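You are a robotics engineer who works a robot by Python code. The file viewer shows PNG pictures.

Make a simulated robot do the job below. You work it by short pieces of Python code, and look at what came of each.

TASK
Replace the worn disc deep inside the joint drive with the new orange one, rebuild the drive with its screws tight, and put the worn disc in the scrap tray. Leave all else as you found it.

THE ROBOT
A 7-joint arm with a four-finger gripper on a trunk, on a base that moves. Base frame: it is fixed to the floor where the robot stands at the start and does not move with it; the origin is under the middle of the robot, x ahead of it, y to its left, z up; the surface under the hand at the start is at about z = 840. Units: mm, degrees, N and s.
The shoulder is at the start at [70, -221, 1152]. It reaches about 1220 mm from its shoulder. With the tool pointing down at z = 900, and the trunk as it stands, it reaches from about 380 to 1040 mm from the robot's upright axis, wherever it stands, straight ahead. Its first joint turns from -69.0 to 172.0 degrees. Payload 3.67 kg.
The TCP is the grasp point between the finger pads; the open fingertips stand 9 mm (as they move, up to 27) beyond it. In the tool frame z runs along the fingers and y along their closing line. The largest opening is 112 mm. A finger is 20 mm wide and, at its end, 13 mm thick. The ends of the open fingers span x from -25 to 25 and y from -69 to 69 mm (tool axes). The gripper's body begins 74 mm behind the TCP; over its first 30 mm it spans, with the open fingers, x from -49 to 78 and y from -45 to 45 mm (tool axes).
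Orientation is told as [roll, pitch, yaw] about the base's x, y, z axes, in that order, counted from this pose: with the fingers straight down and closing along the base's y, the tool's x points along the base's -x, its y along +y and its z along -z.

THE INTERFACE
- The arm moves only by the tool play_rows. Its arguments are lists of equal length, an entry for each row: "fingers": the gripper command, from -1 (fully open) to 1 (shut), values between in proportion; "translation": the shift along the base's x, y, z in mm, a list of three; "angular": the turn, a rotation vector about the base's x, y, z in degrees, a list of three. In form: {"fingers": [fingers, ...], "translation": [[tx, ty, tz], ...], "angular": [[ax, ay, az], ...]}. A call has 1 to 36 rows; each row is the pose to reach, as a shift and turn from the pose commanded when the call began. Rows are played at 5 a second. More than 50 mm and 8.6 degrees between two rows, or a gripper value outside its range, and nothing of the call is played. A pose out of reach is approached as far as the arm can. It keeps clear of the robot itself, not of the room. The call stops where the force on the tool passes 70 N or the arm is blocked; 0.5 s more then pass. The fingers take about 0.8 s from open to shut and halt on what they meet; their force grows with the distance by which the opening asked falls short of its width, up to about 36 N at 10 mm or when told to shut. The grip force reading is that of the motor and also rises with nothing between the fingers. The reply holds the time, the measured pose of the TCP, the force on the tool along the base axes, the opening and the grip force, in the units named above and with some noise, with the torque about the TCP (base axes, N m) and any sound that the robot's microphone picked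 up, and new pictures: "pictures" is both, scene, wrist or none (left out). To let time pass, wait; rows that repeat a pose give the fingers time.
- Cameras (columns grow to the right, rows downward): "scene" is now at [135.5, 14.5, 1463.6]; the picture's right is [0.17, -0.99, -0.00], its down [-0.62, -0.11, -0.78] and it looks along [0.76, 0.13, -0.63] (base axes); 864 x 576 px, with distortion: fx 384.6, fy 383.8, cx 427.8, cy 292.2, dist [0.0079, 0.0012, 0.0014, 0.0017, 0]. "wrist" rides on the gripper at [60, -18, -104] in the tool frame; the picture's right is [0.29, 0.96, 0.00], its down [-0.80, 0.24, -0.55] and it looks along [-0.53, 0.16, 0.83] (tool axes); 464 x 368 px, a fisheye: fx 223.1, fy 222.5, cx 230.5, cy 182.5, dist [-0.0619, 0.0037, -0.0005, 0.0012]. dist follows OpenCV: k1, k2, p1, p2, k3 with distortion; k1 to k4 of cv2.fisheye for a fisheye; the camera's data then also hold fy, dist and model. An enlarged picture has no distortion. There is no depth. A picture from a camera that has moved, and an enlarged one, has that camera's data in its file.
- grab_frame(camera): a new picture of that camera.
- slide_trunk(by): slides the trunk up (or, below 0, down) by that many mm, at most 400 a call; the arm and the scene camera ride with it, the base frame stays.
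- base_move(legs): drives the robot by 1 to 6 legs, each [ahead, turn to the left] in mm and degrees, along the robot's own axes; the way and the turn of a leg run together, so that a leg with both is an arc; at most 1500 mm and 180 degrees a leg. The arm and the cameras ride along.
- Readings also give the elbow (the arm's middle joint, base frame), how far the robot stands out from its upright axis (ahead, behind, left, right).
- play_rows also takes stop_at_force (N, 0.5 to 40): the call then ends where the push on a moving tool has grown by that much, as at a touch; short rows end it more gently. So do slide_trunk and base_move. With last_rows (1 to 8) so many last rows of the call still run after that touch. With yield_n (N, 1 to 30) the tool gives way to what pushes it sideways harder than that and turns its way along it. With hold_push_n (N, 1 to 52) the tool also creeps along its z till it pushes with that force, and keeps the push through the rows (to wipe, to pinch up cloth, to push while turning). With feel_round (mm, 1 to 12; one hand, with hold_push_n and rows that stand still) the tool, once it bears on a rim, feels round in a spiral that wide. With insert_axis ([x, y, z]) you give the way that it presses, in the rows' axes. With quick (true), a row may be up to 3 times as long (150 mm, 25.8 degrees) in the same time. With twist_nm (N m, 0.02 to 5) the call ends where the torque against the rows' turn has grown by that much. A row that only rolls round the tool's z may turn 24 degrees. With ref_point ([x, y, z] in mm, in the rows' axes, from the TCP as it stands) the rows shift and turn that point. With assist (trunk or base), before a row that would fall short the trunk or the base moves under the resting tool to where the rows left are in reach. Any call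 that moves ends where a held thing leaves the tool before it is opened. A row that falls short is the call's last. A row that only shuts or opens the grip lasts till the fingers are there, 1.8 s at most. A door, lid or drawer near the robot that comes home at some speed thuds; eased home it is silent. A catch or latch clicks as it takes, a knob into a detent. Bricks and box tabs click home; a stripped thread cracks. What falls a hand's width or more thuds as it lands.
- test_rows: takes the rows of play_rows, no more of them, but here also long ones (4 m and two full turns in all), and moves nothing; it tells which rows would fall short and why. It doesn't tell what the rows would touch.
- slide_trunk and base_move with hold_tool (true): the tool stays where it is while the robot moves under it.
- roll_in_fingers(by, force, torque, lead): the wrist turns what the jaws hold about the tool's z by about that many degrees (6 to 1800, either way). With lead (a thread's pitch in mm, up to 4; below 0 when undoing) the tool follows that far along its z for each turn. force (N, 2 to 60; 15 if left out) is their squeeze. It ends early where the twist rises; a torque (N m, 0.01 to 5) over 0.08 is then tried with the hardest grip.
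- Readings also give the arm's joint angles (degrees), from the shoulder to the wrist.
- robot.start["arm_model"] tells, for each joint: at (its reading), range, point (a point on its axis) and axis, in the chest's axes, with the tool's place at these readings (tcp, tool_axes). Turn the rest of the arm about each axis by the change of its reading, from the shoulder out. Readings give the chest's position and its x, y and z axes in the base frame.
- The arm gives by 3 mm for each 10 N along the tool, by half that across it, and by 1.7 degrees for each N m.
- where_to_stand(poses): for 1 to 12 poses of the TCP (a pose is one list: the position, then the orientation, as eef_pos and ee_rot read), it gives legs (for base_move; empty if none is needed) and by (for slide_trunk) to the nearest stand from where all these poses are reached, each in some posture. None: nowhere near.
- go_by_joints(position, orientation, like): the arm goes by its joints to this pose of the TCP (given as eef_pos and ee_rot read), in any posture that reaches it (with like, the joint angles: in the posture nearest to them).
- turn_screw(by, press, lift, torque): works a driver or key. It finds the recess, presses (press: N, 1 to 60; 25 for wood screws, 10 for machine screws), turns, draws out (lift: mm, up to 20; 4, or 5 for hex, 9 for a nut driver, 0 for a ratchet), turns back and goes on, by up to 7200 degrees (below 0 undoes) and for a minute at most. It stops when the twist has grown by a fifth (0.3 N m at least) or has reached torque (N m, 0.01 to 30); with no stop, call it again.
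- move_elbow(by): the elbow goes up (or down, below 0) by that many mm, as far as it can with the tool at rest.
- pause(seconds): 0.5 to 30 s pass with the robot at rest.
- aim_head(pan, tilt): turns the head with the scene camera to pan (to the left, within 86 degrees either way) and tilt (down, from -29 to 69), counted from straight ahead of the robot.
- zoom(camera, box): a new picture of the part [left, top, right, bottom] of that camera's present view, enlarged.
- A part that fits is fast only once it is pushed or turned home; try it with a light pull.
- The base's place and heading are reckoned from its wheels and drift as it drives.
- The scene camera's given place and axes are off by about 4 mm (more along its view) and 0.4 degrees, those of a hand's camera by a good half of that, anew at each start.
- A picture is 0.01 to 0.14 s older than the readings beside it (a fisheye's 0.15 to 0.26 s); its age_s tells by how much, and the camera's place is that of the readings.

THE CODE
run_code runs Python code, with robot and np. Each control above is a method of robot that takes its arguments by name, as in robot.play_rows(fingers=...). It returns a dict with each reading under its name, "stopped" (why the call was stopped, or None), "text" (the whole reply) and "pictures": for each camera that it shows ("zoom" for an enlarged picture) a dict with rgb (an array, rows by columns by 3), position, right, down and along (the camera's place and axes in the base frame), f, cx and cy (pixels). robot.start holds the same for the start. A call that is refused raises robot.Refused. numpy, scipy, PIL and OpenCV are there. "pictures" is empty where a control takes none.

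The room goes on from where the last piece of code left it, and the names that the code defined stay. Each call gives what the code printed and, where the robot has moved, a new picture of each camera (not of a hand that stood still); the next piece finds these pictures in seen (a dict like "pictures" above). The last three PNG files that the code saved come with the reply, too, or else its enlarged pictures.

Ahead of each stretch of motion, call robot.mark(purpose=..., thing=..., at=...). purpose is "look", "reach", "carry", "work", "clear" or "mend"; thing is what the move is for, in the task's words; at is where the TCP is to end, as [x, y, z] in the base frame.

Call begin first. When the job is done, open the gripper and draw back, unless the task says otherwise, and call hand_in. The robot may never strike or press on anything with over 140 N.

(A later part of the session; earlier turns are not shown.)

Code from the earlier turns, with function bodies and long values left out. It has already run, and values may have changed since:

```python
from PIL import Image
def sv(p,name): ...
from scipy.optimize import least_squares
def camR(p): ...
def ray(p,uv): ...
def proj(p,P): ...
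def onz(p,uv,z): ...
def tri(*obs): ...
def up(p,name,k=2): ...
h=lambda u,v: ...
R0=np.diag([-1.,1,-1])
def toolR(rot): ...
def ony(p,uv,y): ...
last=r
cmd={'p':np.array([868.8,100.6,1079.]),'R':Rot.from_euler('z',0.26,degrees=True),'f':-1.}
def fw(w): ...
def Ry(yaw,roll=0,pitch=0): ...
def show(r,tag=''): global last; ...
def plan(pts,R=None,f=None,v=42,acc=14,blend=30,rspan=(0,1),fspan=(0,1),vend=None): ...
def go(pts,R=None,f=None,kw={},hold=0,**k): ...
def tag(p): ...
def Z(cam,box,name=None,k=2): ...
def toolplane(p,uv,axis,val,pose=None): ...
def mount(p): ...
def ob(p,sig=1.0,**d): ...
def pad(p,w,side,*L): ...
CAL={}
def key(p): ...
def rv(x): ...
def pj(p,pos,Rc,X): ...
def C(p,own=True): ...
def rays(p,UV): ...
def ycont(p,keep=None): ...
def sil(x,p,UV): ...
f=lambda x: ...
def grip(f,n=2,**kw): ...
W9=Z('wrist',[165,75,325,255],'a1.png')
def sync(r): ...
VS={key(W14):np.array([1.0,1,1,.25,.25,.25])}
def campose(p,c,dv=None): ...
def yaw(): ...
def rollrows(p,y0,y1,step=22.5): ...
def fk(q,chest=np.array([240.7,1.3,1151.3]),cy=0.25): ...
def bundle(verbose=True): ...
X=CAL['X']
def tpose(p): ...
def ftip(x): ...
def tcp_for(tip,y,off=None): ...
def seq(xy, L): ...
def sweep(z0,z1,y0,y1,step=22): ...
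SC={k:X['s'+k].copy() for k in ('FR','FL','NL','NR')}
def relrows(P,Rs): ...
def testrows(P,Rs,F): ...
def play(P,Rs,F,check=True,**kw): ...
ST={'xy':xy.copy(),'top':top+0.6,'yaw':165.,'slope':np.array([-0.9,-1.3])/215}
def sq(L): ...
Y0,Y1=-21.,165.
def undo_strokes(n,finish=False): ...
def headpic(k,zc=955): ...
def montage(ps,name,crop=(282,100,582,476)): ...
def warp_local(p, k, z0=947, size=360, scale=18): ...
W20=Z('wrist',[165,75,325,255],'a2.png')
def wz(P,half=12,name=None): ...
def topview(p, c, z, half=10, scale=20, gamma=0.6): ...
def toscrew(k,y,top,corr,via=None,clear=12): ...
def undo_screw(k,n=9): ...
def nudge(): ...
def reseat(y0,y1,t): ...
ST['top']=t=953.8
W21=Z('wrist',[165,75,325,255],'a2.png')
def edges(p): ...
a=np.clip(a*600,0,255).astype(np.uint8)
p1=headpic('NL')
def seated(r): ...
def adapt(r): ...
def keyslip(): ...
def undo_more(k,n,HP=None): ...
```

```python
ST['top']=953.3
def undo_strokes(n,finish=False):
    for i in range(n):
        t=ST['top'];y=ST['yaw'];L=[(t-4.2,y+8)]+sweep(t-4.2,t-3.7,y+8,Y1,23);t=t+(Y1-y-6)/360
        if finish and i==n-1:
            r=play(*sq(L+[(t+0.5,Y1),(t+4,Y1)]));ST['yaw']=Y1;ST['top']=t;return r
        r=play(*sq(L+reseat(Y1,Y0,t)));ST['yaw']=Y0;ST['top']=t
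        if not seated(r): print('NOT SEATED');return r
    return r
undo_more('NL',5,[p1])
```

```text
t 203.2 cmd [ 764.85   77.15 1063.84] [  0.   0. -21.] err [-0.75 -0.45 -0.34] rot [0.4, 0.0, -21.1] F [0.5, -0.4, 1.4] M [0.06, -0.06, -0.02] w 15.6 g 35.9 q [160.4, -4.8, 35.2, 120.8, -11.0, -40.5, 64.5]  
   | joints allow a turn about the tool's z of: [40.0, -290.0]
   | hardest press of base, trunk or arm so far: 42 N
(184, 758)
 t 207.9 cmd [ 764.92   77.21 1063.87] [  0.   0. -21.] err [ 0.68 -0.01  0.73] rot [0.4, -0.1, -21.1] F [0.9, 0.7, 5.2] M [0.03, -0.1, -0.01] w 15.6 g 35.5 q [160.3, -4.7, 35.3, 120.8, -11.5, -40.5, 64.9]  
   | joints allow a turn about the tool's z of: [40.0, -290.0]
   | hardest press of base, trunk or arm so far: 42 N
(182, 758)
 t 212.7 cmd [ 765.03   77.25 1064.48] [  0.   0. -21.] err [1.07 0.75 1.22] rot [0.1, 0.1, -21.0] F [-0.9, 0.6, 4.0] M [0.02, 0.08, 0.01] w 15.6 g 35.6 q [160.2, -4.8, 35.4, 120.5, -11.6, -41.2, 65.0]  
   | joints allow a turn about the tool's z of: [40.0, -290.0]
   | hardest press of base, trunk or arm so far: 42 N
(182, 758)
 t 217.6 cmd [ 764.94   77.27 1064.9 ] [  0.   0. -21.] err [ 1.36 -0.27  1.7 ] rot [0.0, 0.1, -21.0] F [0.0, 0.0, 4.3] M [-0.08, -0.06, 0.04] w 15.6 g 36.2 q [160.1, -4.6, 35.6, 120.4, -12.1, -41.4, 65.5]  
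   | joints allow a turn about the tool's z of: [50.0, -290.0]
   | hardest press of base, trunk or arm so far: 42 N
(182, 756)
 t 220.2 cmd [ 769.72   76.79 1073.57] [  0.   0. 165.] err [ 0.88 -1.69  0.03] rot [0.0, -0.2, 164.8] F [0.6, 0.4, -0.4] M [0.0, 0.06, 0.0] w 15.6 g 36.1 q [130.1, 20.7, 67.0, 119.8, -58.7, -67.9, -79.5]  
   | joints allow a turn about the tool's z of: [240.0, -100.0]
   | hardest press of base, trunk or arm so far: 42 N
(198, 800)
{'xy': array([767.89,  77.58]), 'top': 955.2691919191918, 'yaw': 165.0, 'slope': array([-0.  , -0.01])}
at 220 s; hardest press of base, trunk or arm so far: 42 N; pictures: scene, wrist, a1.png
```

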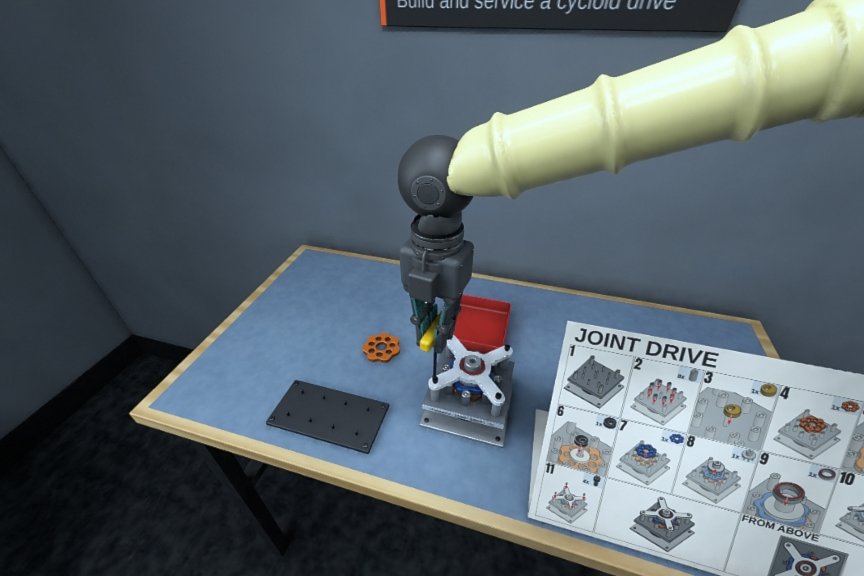

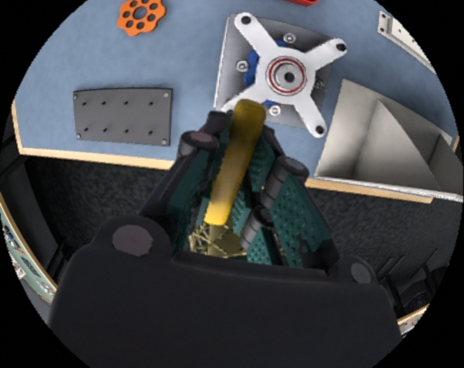

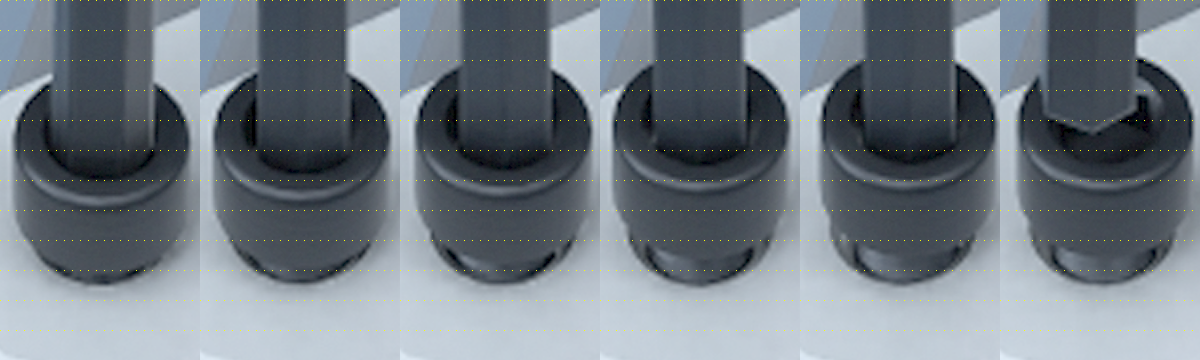

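```python
def toscrew2(k,y,top,corr,clear=8,n=11,via=None):
    p0=cmd['p'].copy();y0=ST['yaw']
    ST['xy']=SC[k][:2]+corr;ST['top']=top;ST['yaw']=y
    tgt=sq([(top+1.5,y)])[0][0]
    robot.mark(purpose='work',thing={'FR':'far right','FL':'far left','NL':'near left','NR':'near right'}[k]+' screw',at=[float(v) for v in tgt-[0,0,5.5]])
    zt=max(p0[2],tgt[2])+clear
    P=[np.r_[p0[:2],(p0[2]+zt)/2]];Rs=[Ry(y0)]
    for i in range(1,n+1):
        t=i/n;u=t*t*(3-2*t);ur=0.5*t+0.5*u
        z=zt if t<0.8 else zt+(tgt[2]+4-zt)*(t-0.8)/0.2
        P.append(np.r_[p0[:2]+(tgt[:2]-p0[:2])*u,z]);Rs.append(Ry(y0+(y-y0)*ur))
    P+=[tgt+[0,0,1.5],tgt];Rs+=[Ry(y)]*2
    return play(P,Rs,[1]*len(P),quick=True)
r=toscrew2('NR',-30,950.8,[-1.1,0.9])
p1=headpic('NR');print(keyslip())
Image.fromarray(warp_local(p1,'NR')).save('a1.png')
```

```text
t 223.4 cmd [ 753.47  -25.85 1066.6 ] [  0.   0. -30.] err [ 0.93 -1.25 -0.3 ] rot [0.0, -0.1, -30.0] F [0.0, 1.5, -0.4] M [0.02, -0.01, 0.03] w 15.6 g 35.9 q [163.5, 2.2, 27.8, 128.5, -15.4, -38.6, 68.6]  
   | joints allow a turn about the tool's z of: [130.0, -290.0]
   | hardest press of base, trunk or arm so far: 42 N
(180, 754)
at 223 s; hardest press of base, trunk or arm so far: 42 N; pictures: scene, wrist, a1.png
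```

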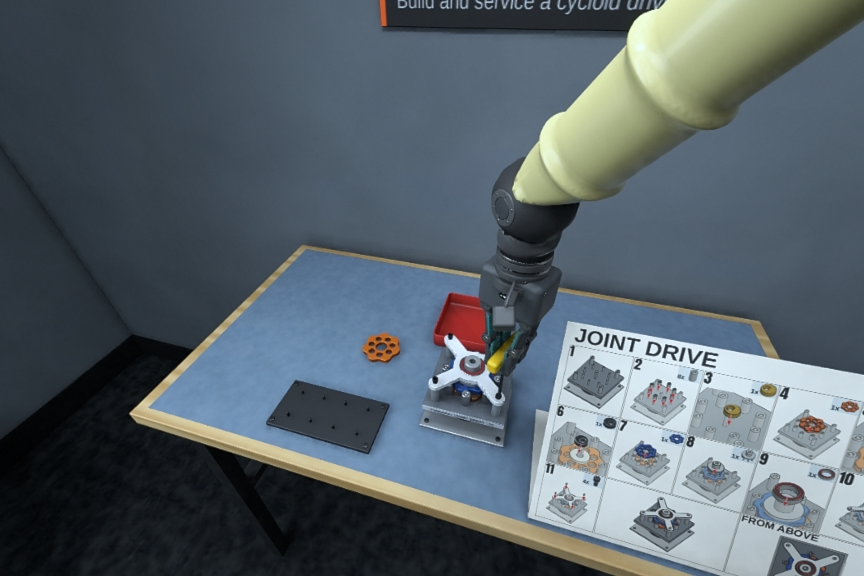

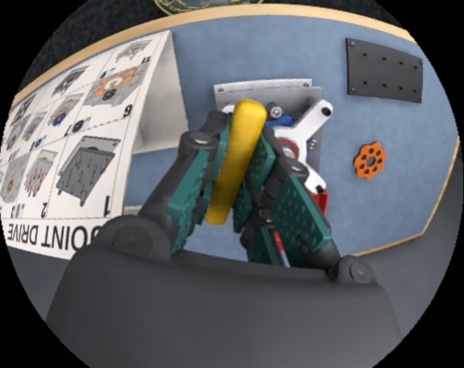

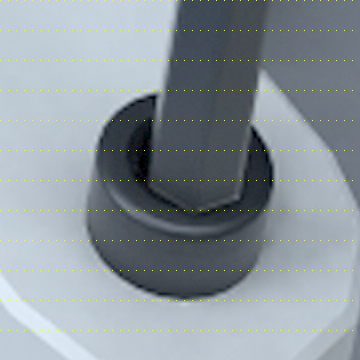

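```python
ST['xy']=ST['xy']+[1.2,0.7];t=ST['top']=951.0;y=ST['yaw']
r=play(*sq([(t+1,y),(t-2,y),(t-4.4,y)]))
if seated(r):
    adapt(r);t=ST['top']
    L=[(t-4.6,y+6),(t-4.6,y+14),(t-4.6,y+26)]+sweep(t-4.5,t-3.7,y+26,Y1);t=t+(Y1-y-6)/360
    r=play(*sq(L+reseat(Y1,Y0,t)));ST['yaw']=Y0;ST['top']=t
    if seated(r): adapt(r)
    undo_more('NR',8,[p1])
```

```text
t 224.2 cmd [ 754.67  -25.15 1060.9 ] [  0.   0. -30.] err [ 0.33 -0.35  0.8 ] rot [0.0, 0.0, -29.9] F [-0.5, -0.2, 4.1] M [-0.02, 0.02, -0.02] w 15.6 g 36.0 q [163.1, 2.1, 27.6, 128.4, -15.4, -38.4, 68.5]  
   | joints allow a turn about the tool's z of: [70.0, -290.0]
   | hardest press of base, trunk or arm so far: 42 N
 t 229.5 cmd [ 754.61  -25.67 1061.56] [  0.   0. -21.] err [ 0.39 -0.33  1.64] rot [-0.2, 0.0, -21.2] F [-1.0, -0.9, 2.6] M [-0.08, 0.02, -0.02] w 15.6 g 36.0 q [161.9, 4.1, 29.1, 128.2, -19.3, -39.6, 63.5]  
   | joints allow a turn about the tool's z of: [140.0, -280.0]
   | hardest press of base, trunk or arm so far: 42 N
 t 234.4 cmd [ 754.59  -25.75 1061.78] [  0.   0. -21.] err [ 0.31 -0.25  1.92] rot [0.3, 0.2, -21.1] F [-1.7, -0.3, 8.3] M [-0.02, 0.15, 0.03] w 15.6 g 35.8 q [161.9, 4.4, 29.1, 128.3, -19.5, -39.3, 63.4]  
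   | joints allow a turn about the tool's z of: [140.0, -280.0]
   | hardest press of base, trunk or arm so far: 42 N
(180, 752)
 t 239.2 cmd [ 754.43  -25.77 1062.85] [  0.   0. -21.] err [1.57 0.17 0.55] rot [0.0, 0.3, -21.2] F [-0.3, -0.6, 6.7] M [-0.05, 0.1, 0.02] w 15.6 g 35.9 q [161.8, 4.6, 29.3, 128.3, -19.9, -39.6, 64.1]  
   | joints allow a turn about the tool's z of: [140.0, -280.0]
   | hardest press of base, trunk or arm so far: 42 N
(180, 752)
 t 244.2 cmd [ 754.32  -25.83 1063.69] [  0.   0. -21.] err [0.58 0.23 1.61] rot [0.3, 0.3, -21.0] F [0.1, 0.3, 4.3] M [0.07, 0.0, -0.02] w 15.6 g 35.7 q [161.7, 5.0, 29.3, 128.3, -20.1, -39.5, 63.9]  
   | joints allow a turn about the tool's z of: [140.0, -280.0]
   | hardest press of base, trunk or arm so far: 42 N
(178, 752)
 t 249.2 cmd [ 754.32  -25.75 1064.16] [  0.   0. -21.] err [-0.62  0.05  0.94] rot [0.2, 0.2, -21.2] F [-0.1, 0.8, 3.6] M [0.09, 0.02, 0.0] w 15.6 g 35.9 q [161.7, 5.1, 29.5, 128.3, -20.4, -39.7, 64.4]  
   | joints allow a turn about the tool's z of: [140.0, -280.0]
   | hardest press of base, trunk or arm so far: 42 N
(178, 752)
 t 254.5 cmd [ 754.29  -25.65 1064.52] [  0.   0. -21.] err [-0.69 -0.95  0.58] rot [0.2, -0.3, -21.0] F [-0.6, -0.6, 1.8] M [0.01, -0.09, -0.01] w 15.6 g 35.6 q [161.9, 5.3, 29.8, 128.5, -21.2, -39.7, 65.2]  
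   | joints allow a turn about the tool's z of: [140.0, -280.0]
   | hardest press of base, trunk or arm so far: 42 N
(178, 752)
 t 259.5 cmd [ 754.39  -25.64 1064.61] [  0.   0. -21.] err [ 0.51 -1.26  1.49] rot [0.0, 0.3, -21.0] F [-0.2, 0.6, 3.9] M [0.07, 0.12, 0.01] w 16.1 g 35.8 q [161.5, 5.6, 30.0, 128.2, -21.3, -40.3, 65.3]  
   | joints allow a turn about the tool's z of: [140.0, -280.0]
   | hardest press of base, trunk or arm so far: 42 N
(178, 750)
 t 264.3 cmd [ 754.26  -25.57 1065.02] [  0.   0. -21.] err [ 0.74 -0.33  1.38] rot [-0.2, 0.1, -21.1] F [-0.2, -0.8, 3.2] M [-0.13, 0.02, 0.0] w 16.1 g 35.6 q [161.4, 5.7, 30.2, 128.1, -21.9, -40.6, 66.0]  
   | joints allow a turn about the tool's z of: [140.0, -280.0]
   | hardest press of base, trunk or arm so far: 42 N
(178, 750)
 t 267.0 cmd [ 758.95  -26.1  1073.52] [  0.   0. 165.] err [ 0.85 -0.1   0.28] rot [0.2, 0.0, 165.0] F [0.5, -0.4, -1.1] M [0.02, 0.03, 0.02] w 16.1 g 36.0 q [133.8, 32.1, 62.3, 127.5, -60.5, -68.8, -84.2]  
   | joints allow a turn about the tool's z of: [320.0, -90.0]
   | hardest press of base, trunk or arm so far: 42 N
(190, 800)
{'xy': array([757.13, -25.31]), 'top': 955.2219696969698, 'yaw': 165.0, 'slope': array([-0.  , -0.01])}
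at 267 s; hardest press of base, trunk or arm so far: 42 N; pictures: scene, wrist, a1.png
```

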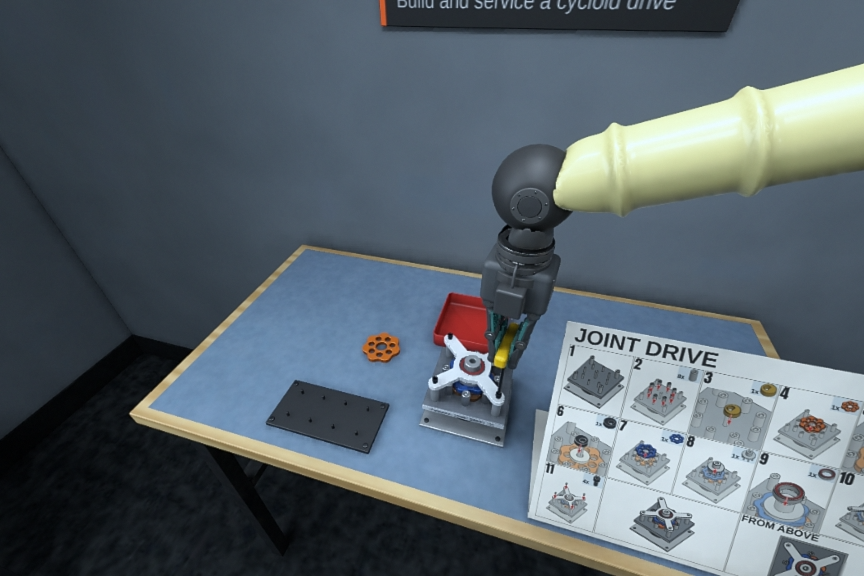

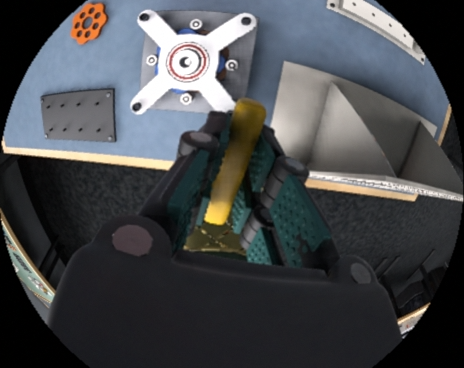

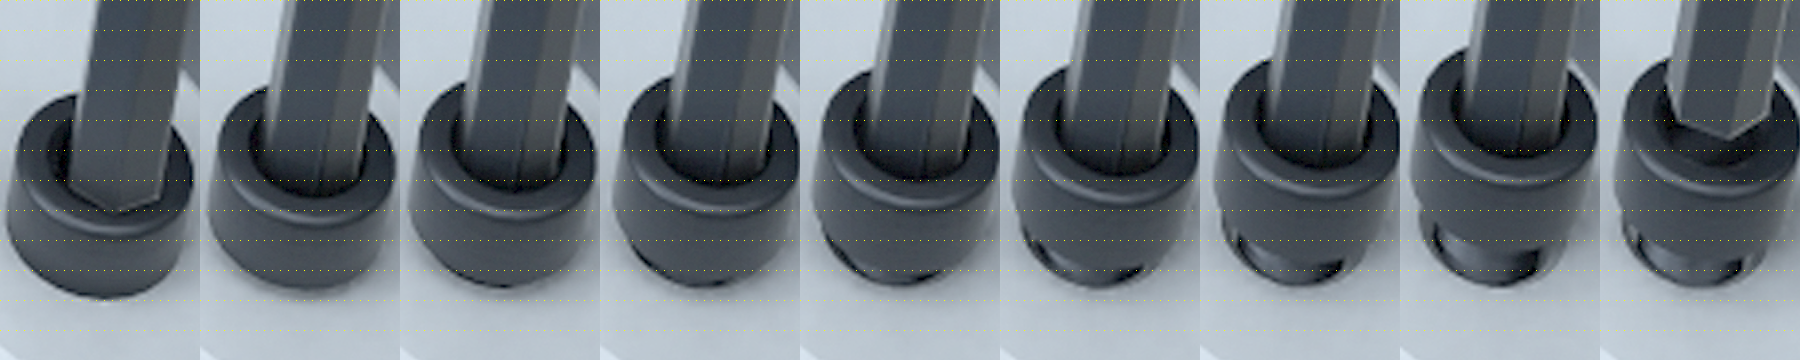

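```python
robot.mark(purpose='carry',thing='hex key',at=[927.7,-387.6,958])
r=go([[759,-26,1098],[895,-35,1100],[927.7,-387.6,1060],[927.7,-387.6,1009]],R=Ry(-6.4),blend=[15,70,40],rspan=(0.02,0.85))
W22=Z('wrist',[165,60,345,200],'a1.png');print(keyslip())
```

```text
t 273.5 cmd [ 927.7 -387.6 1009. ] [ 0.   0.  -6.4] err [1.4 0.2 0.1] rot [0.2, -0.2, -6.4] F [-0.7, 0.1, -1.4] M [0.02, 0.0, 0.0] w 16.1 g 35.5 q [150.0, 38.6, 11.8, 108.6, -50.5, -54.7, 32.1]  
   | joints allow a turn about the tool's z of: [210.0, -210.0]
   | hardest press of base, trunk or arm so far: 42 N
(178, 750)
at 273 s; hardest press of base, trunk or arm so far: 42 N; pictures: scene, wrist, a1.png
```

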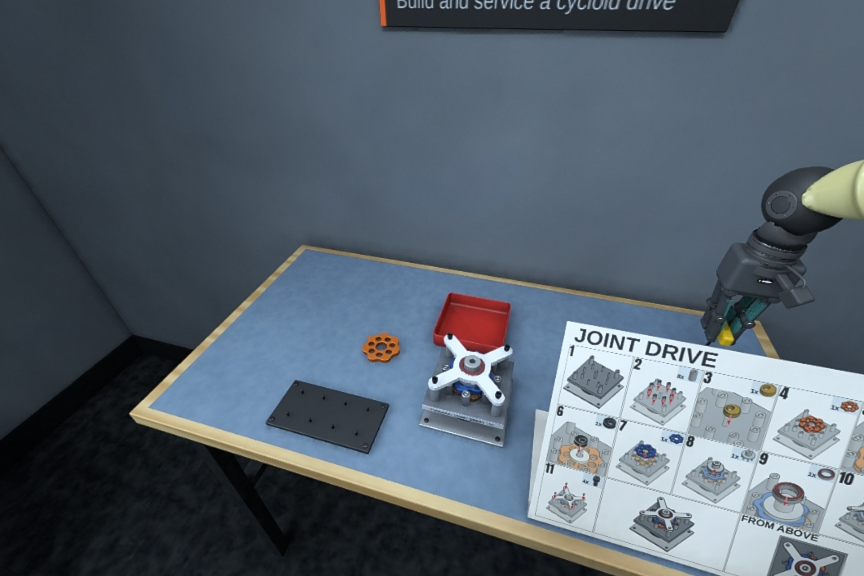

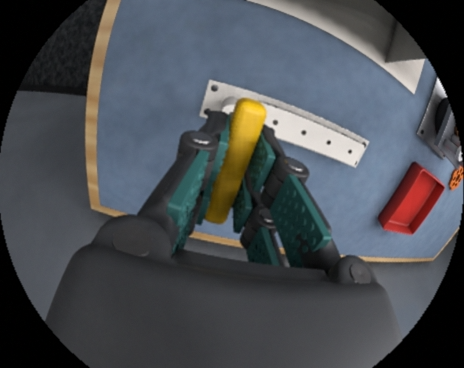

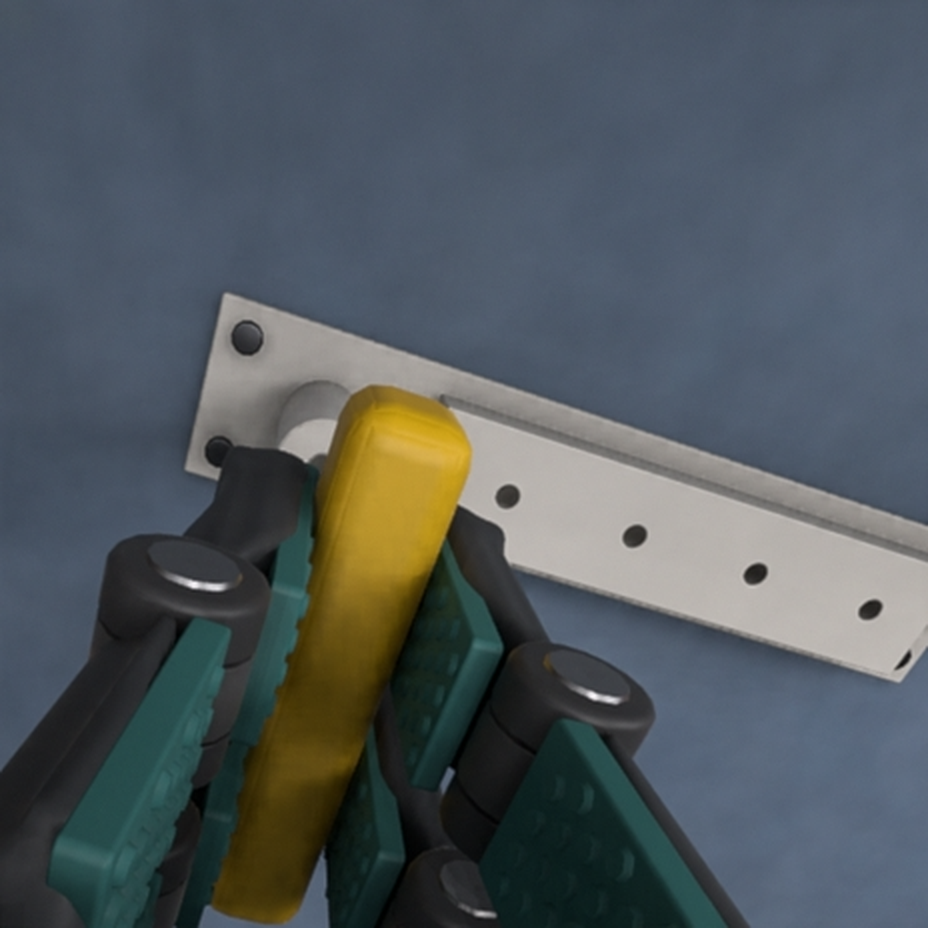

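```python
def pnp(obs,sig=(1.5,1.5,1.5,.15,.15,.15),store=True):
    # obs: list of (pic,world point,uv in 928 scale)
    def res(dv):
        R=[]
        for p,Xw,uv in obs: R+=list((pj(p,*campose(p,CAL,dv),np.array(Xw))-np.array(h(*uv)))/0.5)
        return np.r_[R,dv/np.array(sig)]
    s=least_squares(res,np.zeros(6))
    if store: CAL['v'][key(obs[0][0])]=s.x
    print('pnp',s.x,'rms px',np.sqrt(np.mean(s.fun[:-6]**2))*0.5)
    return s.x
dv=pnp([(W22,X[k],uv) for k,uv in dict(h1=(508,496),h2=(635,536),h3=(756,574),h4=(870,609),hb1=(247,337),hc=(224,292)).items()])
P0,Rt=tpose(W22)
tip=P0+Rt@[-2.3,1.0,113];print('tip',tip,'tube',X['tube'],X['tube']-tip)
```

```text
pnp [ 1.41 -0.8  -0.08  0.02 -0.05  0.05] rms px 0.28396041558242535
tip [ 931.6  -387.63  895.92] tube [ 931.16 -387.56  888.44] [-0.44  0.06 -7.48]
at 273 s; hardest press of base, trunk or arm so far: 42 N; pictures: none, as the robot has not moved
```

```python
r=go([[927.3,-387.5,1003],[927.3,-387.5,957]],v=12,acc=5,blend=2,kw=dict(stop_at_force=5))
```

```text
t 276.1 cmd [ 927.3 -387.5  957. ] [ 0.   0.  -6.4] err [ 0.9 -0.3 -0.2] rot [0.6, 0.2, -6.4] F [0.1, 1.5, 1.6] M [0.23, 0.1, 0.03] w 16.1 g 36.0 q [145.8, 38.4, 11.1, 109.1, -52.3, -50.1, 33.1]  
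   | joints allow a turn about the tool's z of: [220.0, -220.0]
   | hardest press of base, trunk or arm so far: 42 N
at 276 s; hardest press of base, trunk or arm so far: 42 N; pictures: scene, wrist
```

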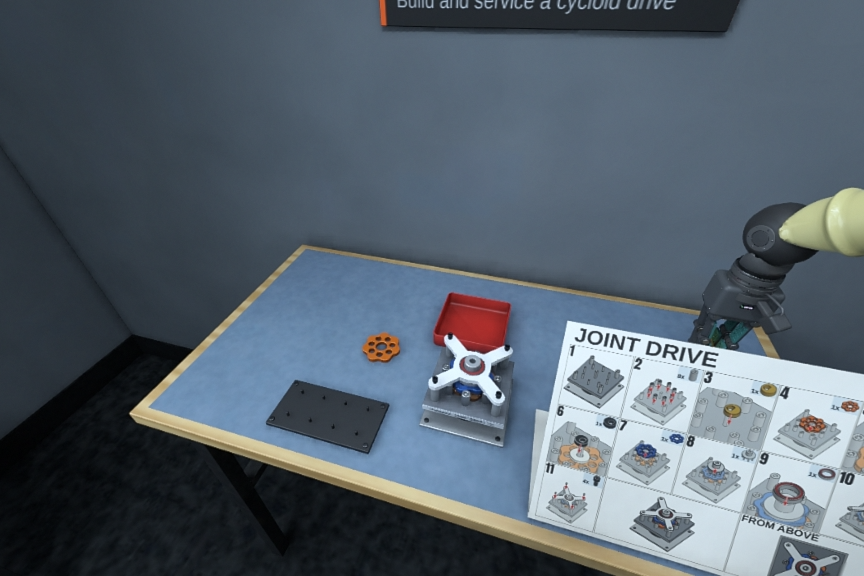

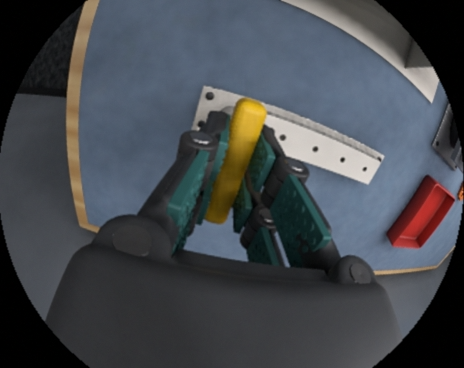

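```python
KEYPUT=cmd['p'].copy()+[0.9,-0.4,0]
cmd['p']=cmd['p']+[0.9,-0.4,0]
PADC=np.array([-2.15,0.57,0])
def tcp_pad(c,y,z,off=None):
    off=PADC if off is None else off
    p=np.r_[c[:2],z]-Ry(y).as_matrix()@R0@np.array([off[0],off[1],0]);return p
HUB=np.mean([SC[k][:2] for k in SC],axis=0);print(HUB,X['hub'])
robot.mark(purpose='clear',thing='hex key',at=[928,-388,1020])
r=grip(fw(36),2)
tgt=tcp_pad(HUB,-6.5,1003)
r=go([[928.2,-387.9,1005]],v=30)
```

```text
[814.88  19.22] [814.68  19.27 959.36]
 t 276.9 cmd [ 928.2 -387.9  957. ] [ 0.   0.  -6.4] err [ 1.3  0.5 -1.9] rot [0.1, 0.0, -6.4] F [0.2, 0.5, 0.2] M [-0.02, -0.04, 0.01] w 35.8 g 0.1 q [145.7, 38.1, 11.0, 109.2, -52.6, -49.8, 33.4]  
   | mean force: [-0.05, 0.56, 0.52]
   | joints allow a turn about the tool's z of: [220.0, -220.0]
   | hardest press of base, trunk or arm so far: 42 N
 t 278.1 cmd [ 928.2 -387.9 1005. ] [ 0.   0.  -6.4] err [ 0.6 -1.6 -1.1] rot [0.1, 0.0, -6.4] F [0.2, -0.2, -0.4] M [0.0, 0.03, -0.03] w 35.8 g 0.1 q [149.7, 38.4, 11.6, 108.6, -50.5, -54.4, 32.0]  
   | joints allow a turn about the tool's z of: [210.0, -210.0]
   | hardest press of base, trunk or arm so far: 42 N
at 278 s; hardest press of base, trunk or arm so far: 42 N; pictures: scene, wrist
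```

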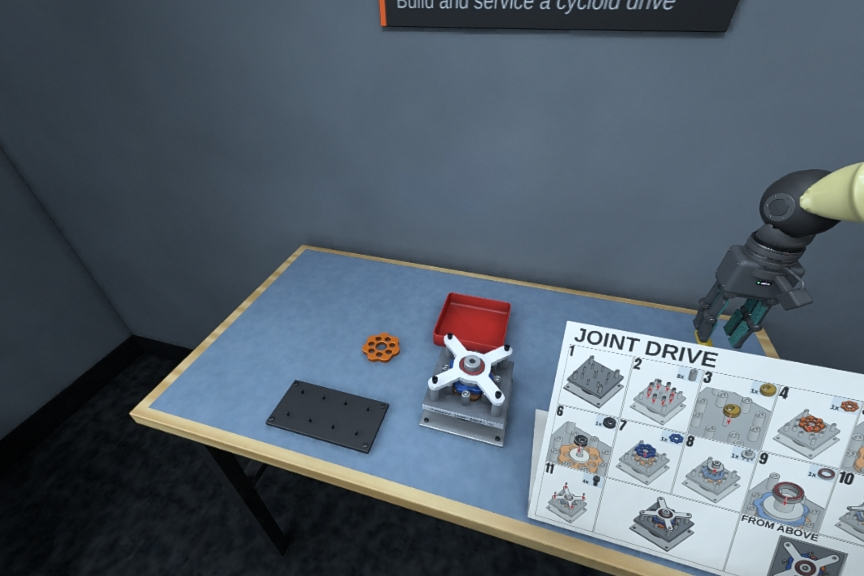

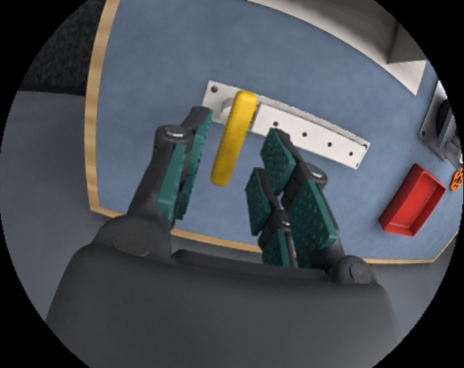

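```python
robot.mark(purpose='reach',thing='hub with bearing and cross',at=[float(v) for v in tcp_pad(HUB,-6.5,976)])
r=go([[925,5,1015],tgt],R=Ry(-6.5),f=fw(42),blend=70)
W23=Z('wrist',[140,50,350,260],'a1.png')
S23=Z('scene',[415,305,525,430],'a2.png')
```

```text
t 281.6 cmd [ 812.68   18.89 1003.  ] [ 0.   0.  -6.5] err [ 0.72 -0.39 -0.7 ] rot [0.0, -0.1, -6.5] F [0.1, -0.6, -0.4] M [-0.03, -0.01, -0.01] w 41.7 g 0.1 q [147.1, 6.3, 35.7, 120.6, -37.4, -40.6, 65.5]  
   | joints allow a turn about the tool's z of: [110.0, -260.0]
   | hardest press of base, trunk or arm so far: 42 N
at 282 s; hardest press of base, trunk or arm so far: 42 N; pictures: scene, wrist, a1.png, a2.png
```

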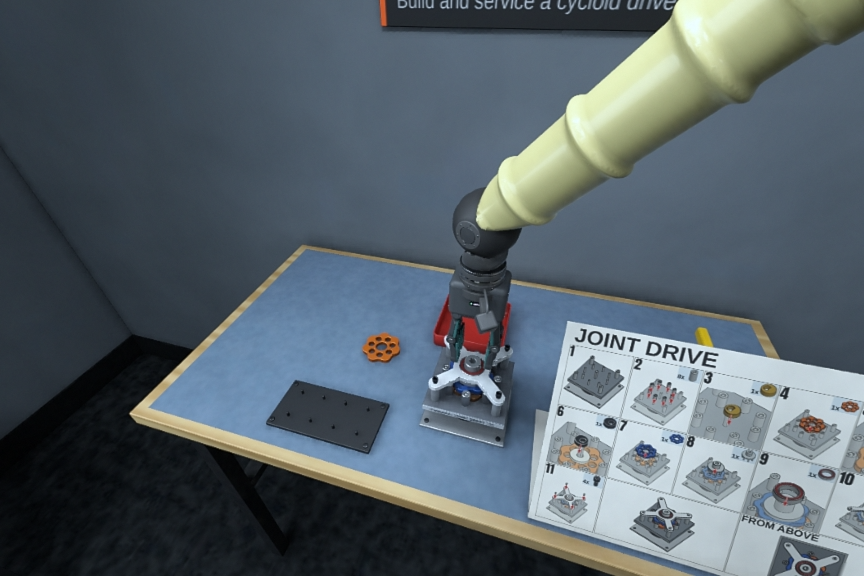

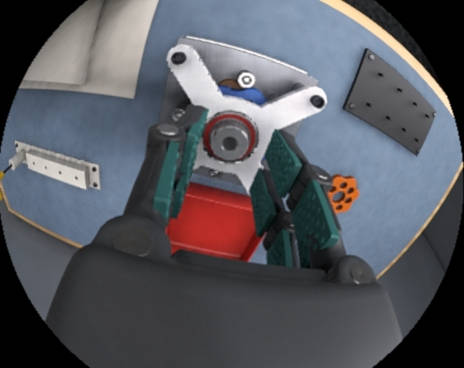

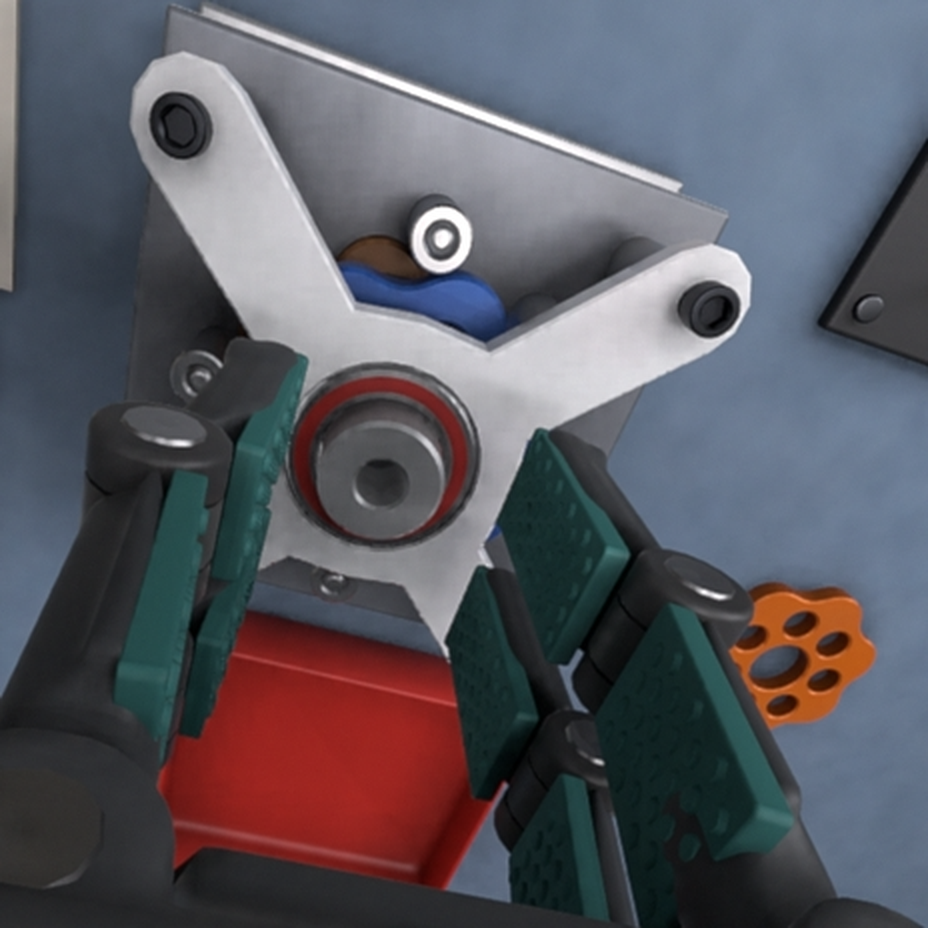

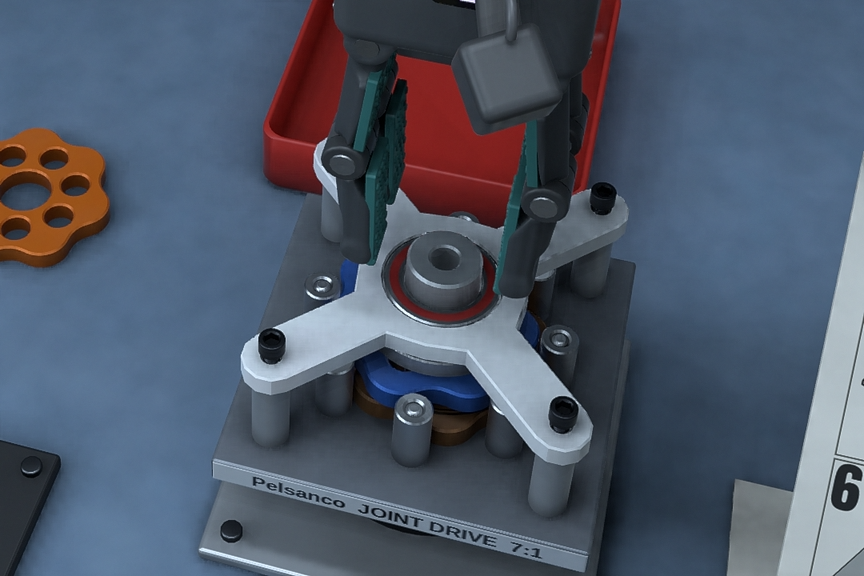

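```python
ob(W23,hub=(380,482),rN=(441,238),rR=(200,376),rF=(334,581),plNL=(728,212),kFR=(870,308),disc=(778,664))
ob(S23,hub=(444,257),rN=(413,409),rL=(322,286),rR=(559,339),plNL=(213,460),bNL=(232,528),kFR=(31,464),disc=(25,190))
ob(W22,h1=(508,496),h2=(635,536),h3=(756,574),h4=(870,609),hb1=(247,337),hc=(224,292))
pad(W23,42,1,(1,(534,430)),(-2,(478,567)),(-1,(445,648)))
VS[key(W23)]=np.array([.8,.8,.8,.12,.12,.12]);VS[key(W22)]=np.array([1.2,1,.8,.12,.12,.12])
bundle();X=CAL['X']
for k in ('sFR','sFL','sNL','sNR','hub','tube','rN','rF','rL','rR','plNL','disc'):print(k,X[k])
P0,Rt=tpose(W23);print('hub in tool',Rt.T@(X['hub']-P0))
```

```text
rms 0.5935033910415451 1.288458230400173
w [-0.27 -1.14 -1.04 -0.1  -0.19  0.19]
s [-2.56 -0.82  2.54 -0.09  0.29 -0.17]
o [-1.58  0.14  0.06]
pad [25.28  5.53  1.58 -1.84  0.49]
tip {36: np.float64(26.425027862520228), 42: np.float64(27.14165749568494), 60: np.float64(25.112365248830933), 112: np.float64(9.196881036297809)}
[ 629.   97. 1079.] [-0.59  0.17 -0.38  0.05  0.04  0.07]
[ 812.68   18.89 1003.  ] [ 0.15  0.68 -0.1   0.01 -0.19  0.02]
[ 858.8  -38.6 1082. ] [ 0.29 -0.47  0.88 -0.21 -0.01 -0.14]
[ 861.   -36.8 1068.2] [ 0.49  0.14  0.7  -0.04 -0.05 -0.01]
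[ 863.   -39.  1067.5] [-1.12 -0.62 -0.67  0.18 -0.11 -0.02]
[ 868.8  100.6 1079. ] [ 0.43 -0.11 -0.4   0.04  0.    0.09]
[ 925. -368. 1065.] [-0.41  0.28  0.41  0.06  0.08  0.07]
[ 927.7 -387.6 1009. ] [ 1.32 -0.61 -0.04 -0.02 -0.03  0.02]
[ 929. -385. 1002.] [ 0.21  0.18 -0.18  0.01 -0.02 -0.04]
[ 929.4 -387.   955. ] [-0.22 -0.09 -0.28 -0.    0.02 -0.05]
sFR [860.72 -38.19 953.08]
sFL [872.37  65.09 952.3 ]
sNL [769.08  76.62 952.51]
sNR [757.49 -26.88 952.79]
hub [814.75  19.18 958.98]
tube [ 931.05 -387.47  888.08]
rN [769.18  24.31 927.4 ]
rF [860.55  14.12 927.95]
rL [819.8   65.   927.65]
rR [809.71 -26.61 927.44]
plNL [754.15  95.83 899.88]
disc [915.93 216.47 851.02]
hub in tool [-1.8  -0.2  43.92]
at 282 s; hardest press of base, trunk or arm so far: 42 N; pictures: none, as the robot has not moved
```

```python
PADC=np.array([-1.9,0.5,0])
HG=np.array([812.75,18.3,975.5])
r=go([HG],f=fw(34),v=14,acc=6)
r=grip(1,3)
W24=Z('wrist',[140,50,350,260],'a1.png')
robot.mark(purpose='carry',thing='hub with bearing and cross',at=[888,400,895])
r=go([HG+[0,0,9]],v=3,acc=2,hold=2,kw=dict(stop_at_force=14))
S24=Z('scene',[415,305,525,430],'a2.png')
```

```text
t 282.9 cmd [812.75  18.3  975.5 ] [ 0.   0.  -6.5] err [-0.75 -0.8  -0.6 ] rot [0.0, 0.0, -6.5] F [-0.5, -0.8, 0.8] M [0.0, 0.0, -0.02] w 34.5 g 0.0 q [145.4, 4.6, 34.3, 121.1, -38.2, -37.4, 66.0]  
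   | joints allow a turn about the tool's z of: [110.0, -260.0]
   | hardest press of base, trunk or arm so far: 42 N
 t 283.8 cmd [812.75  18.3  975.5 ] [ 0.   0.  -6.5] err [-0.55 -0.7  -0.7 ] rot [0.0, 0.0, -6.5] F [-0.7, 1.3, 0.1] M [0.02, -0.02, -0.02] w 26.7 g 35.2 q [145.4, 4.6, 34.2, 121.1, -38.2, -37.4, 66.0]  
   | mean force: [-0.36, 0.3, 0.49]
   | joints allow a turn about the tool's z of: [110.0, -260.0]
   | hardest press of base, trunk or arm so far: 42 N
 t 285.4 cmd [812.75  18.3  984.5 ] [ 0.   0.  -6.5] err [-0.85 -0.1  -2.6 ] rot [0.1, -0.1, -6.5] F [1.1, 1.6, -4.2] M [0.06, -0.01, 0.0] w 26.3 g 36.1 q [146.0, 5.1, 34.6, 121.0, -37.7, -38.1, 65.6]  
   | mean force: [0.62, 1.26, -3.46]
   | joints allow a turn about the tool's z of: [110.0, -260.0]
   | hardest press of base, trunk or arm so far: 42 N
at 285 s; hardest press of base, trunk or arm so far: 42 N; pictures: scene, wrist, a1.png, a2.png
```

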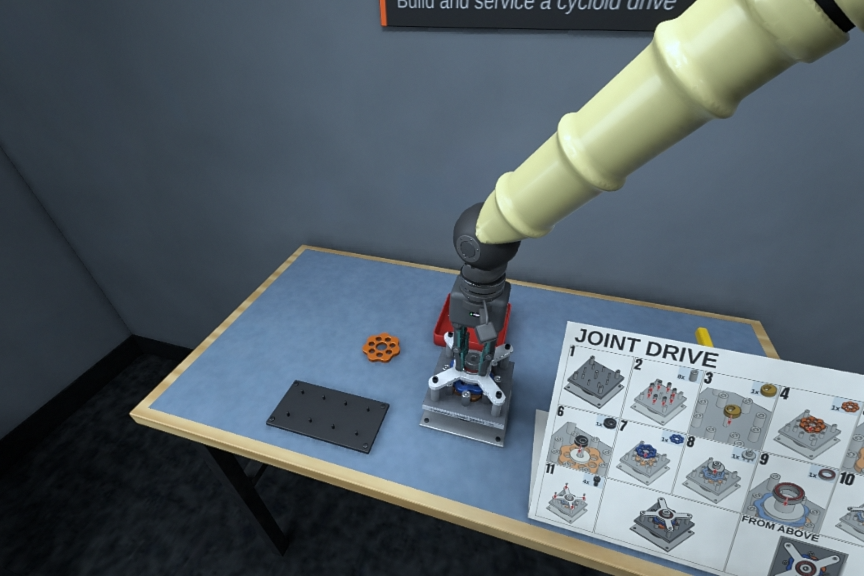

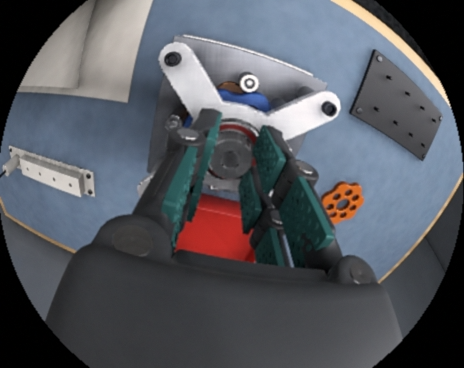

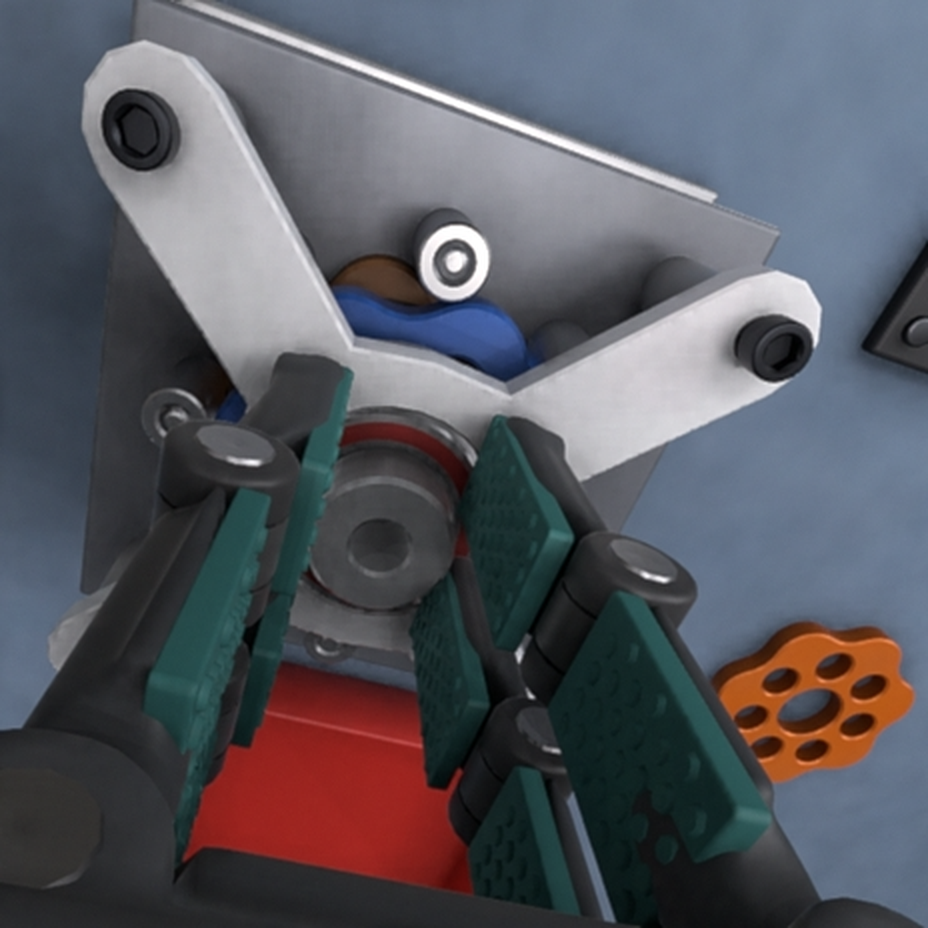

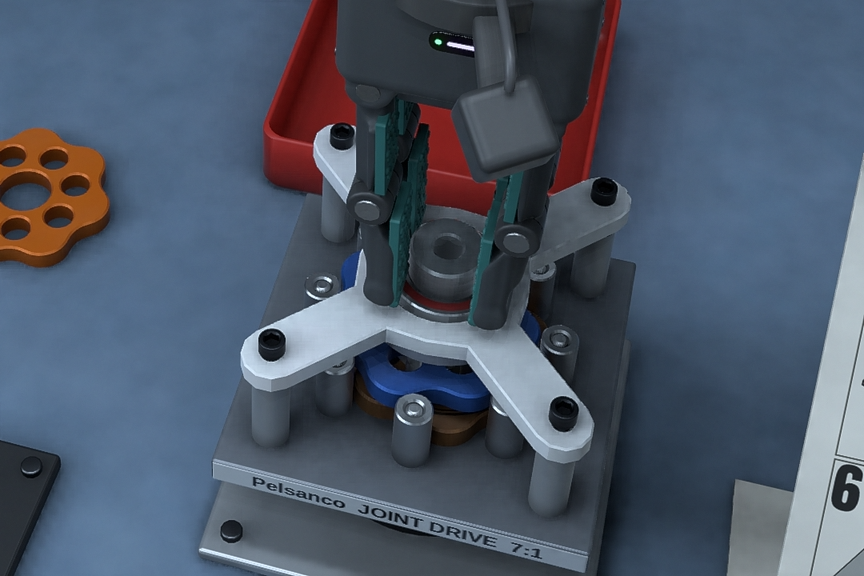

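```python
c=C(W23);a=onz(c,h(314,480),959);b=onz(c,h(446,484),959);print('boss dia',np.linalg.norm(a-b))
r=go([HG+[0,0,18]],v=3,acc=2,hold=2,kw=dict(stop_at_force=8))
S25=Z('scene',[415,305,525,430],'a2.png')
W25=Z('wrist',[140,50,350,260],'a1.png')
```

```text
boss dia 28.668785900562153
 t 287.1 cmd [812.75  18.3  993.5 ] [ 0.   0.  -6.5] err [ 0.15 -0.1   0.3 ] rot [0.0, 0.0, -6.5] F [-0.4, 0.5, -4.1] M [-0.03, 0.0, 0.02] w 26.3 g 35.7 q [146.4, 6.0, 35.4, 120.9, -37.9, -39.7, 65.8]  
   | mean force: [-0.13, 0.1, -3.37]
   | joints allow a turn about the tool's z of: [110.0, -260.0]
   | hardest press of base, trunk or arm so far: 42 N
at 287 s; hardest press of base, trunk or arm so far: 42 N; pictures: scene, wrist, a2.png, a1.png
```

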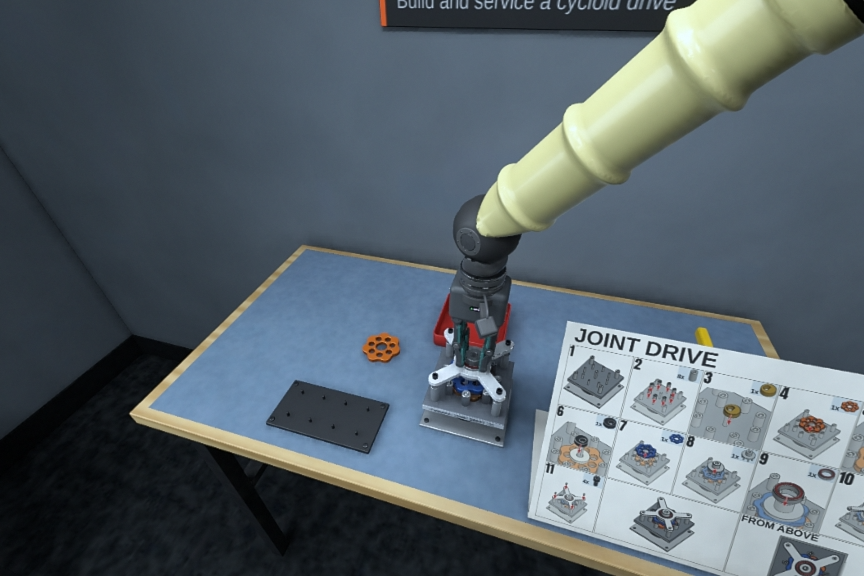

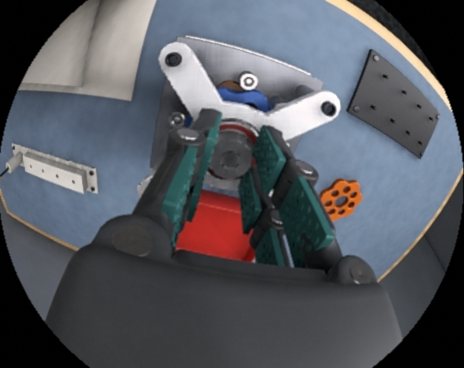

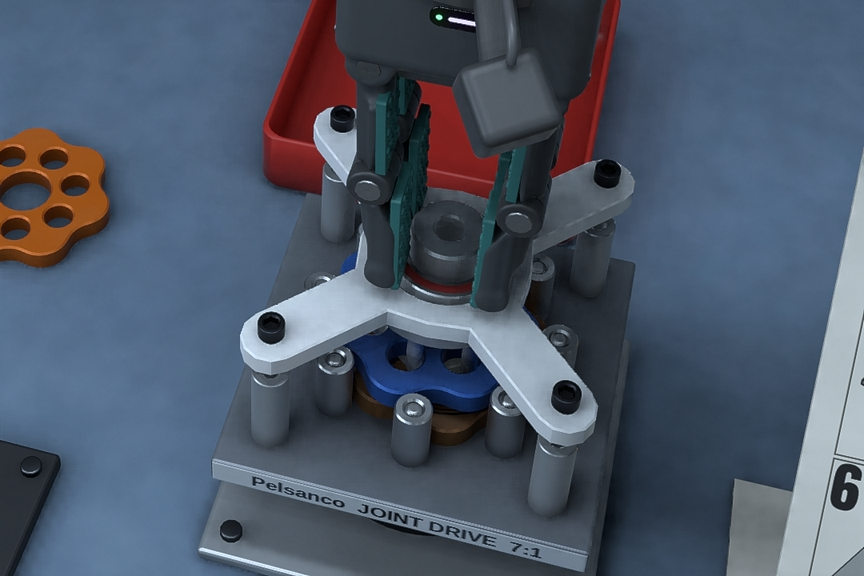

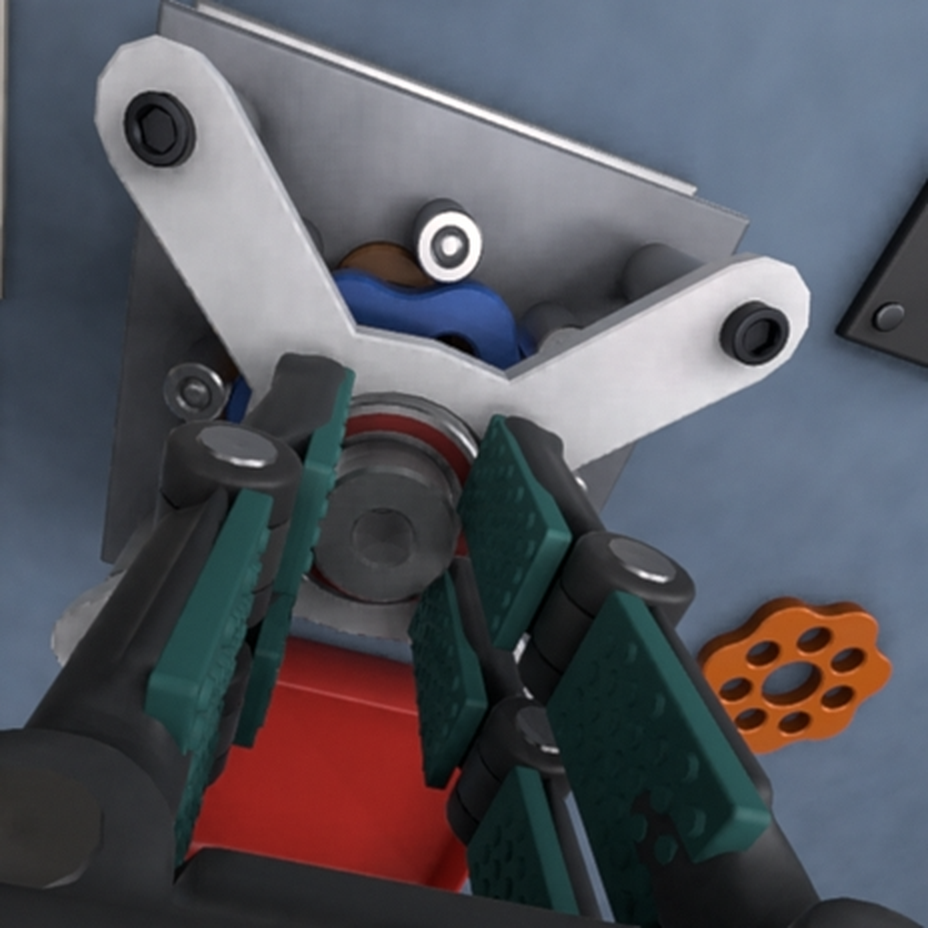

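```python
r=go([HG+[0,0,66]],v=8,acc=3,kw=dict(stop_at_force=8))
S26=Z('scene',[415,295,525,420],'a2.png')
W26=Z('wrist',[140,40,350,250],'a1.png')
S27=Z('scene',[445,355,495,405],'a3.png')
```

```text
t 289.7 cmd [ 812.75   18.3  1041.5 ] [ 0.   0.  -6.5] err [ 1.45 -0.5   0.2 ] rot [0.0, 0.0, -6.5] F [-1.1, -0.6, -3.5] M [0.01, 0.01, -0.02] w 26.3 g 36.3 q [149.6, 8.2, 37.2, 119.7, -35.0, -44.9, 63.6]  
   | joints allow a turn about the tool's z of: [120.0, -260.0]
   | hardest press of base, trunk or arm so far: 42 N
at 290 s; hardest press of base, trunk or arm so far: 42 N; pictures: scene, wrist, a2.png, a1.png, a3.png
```

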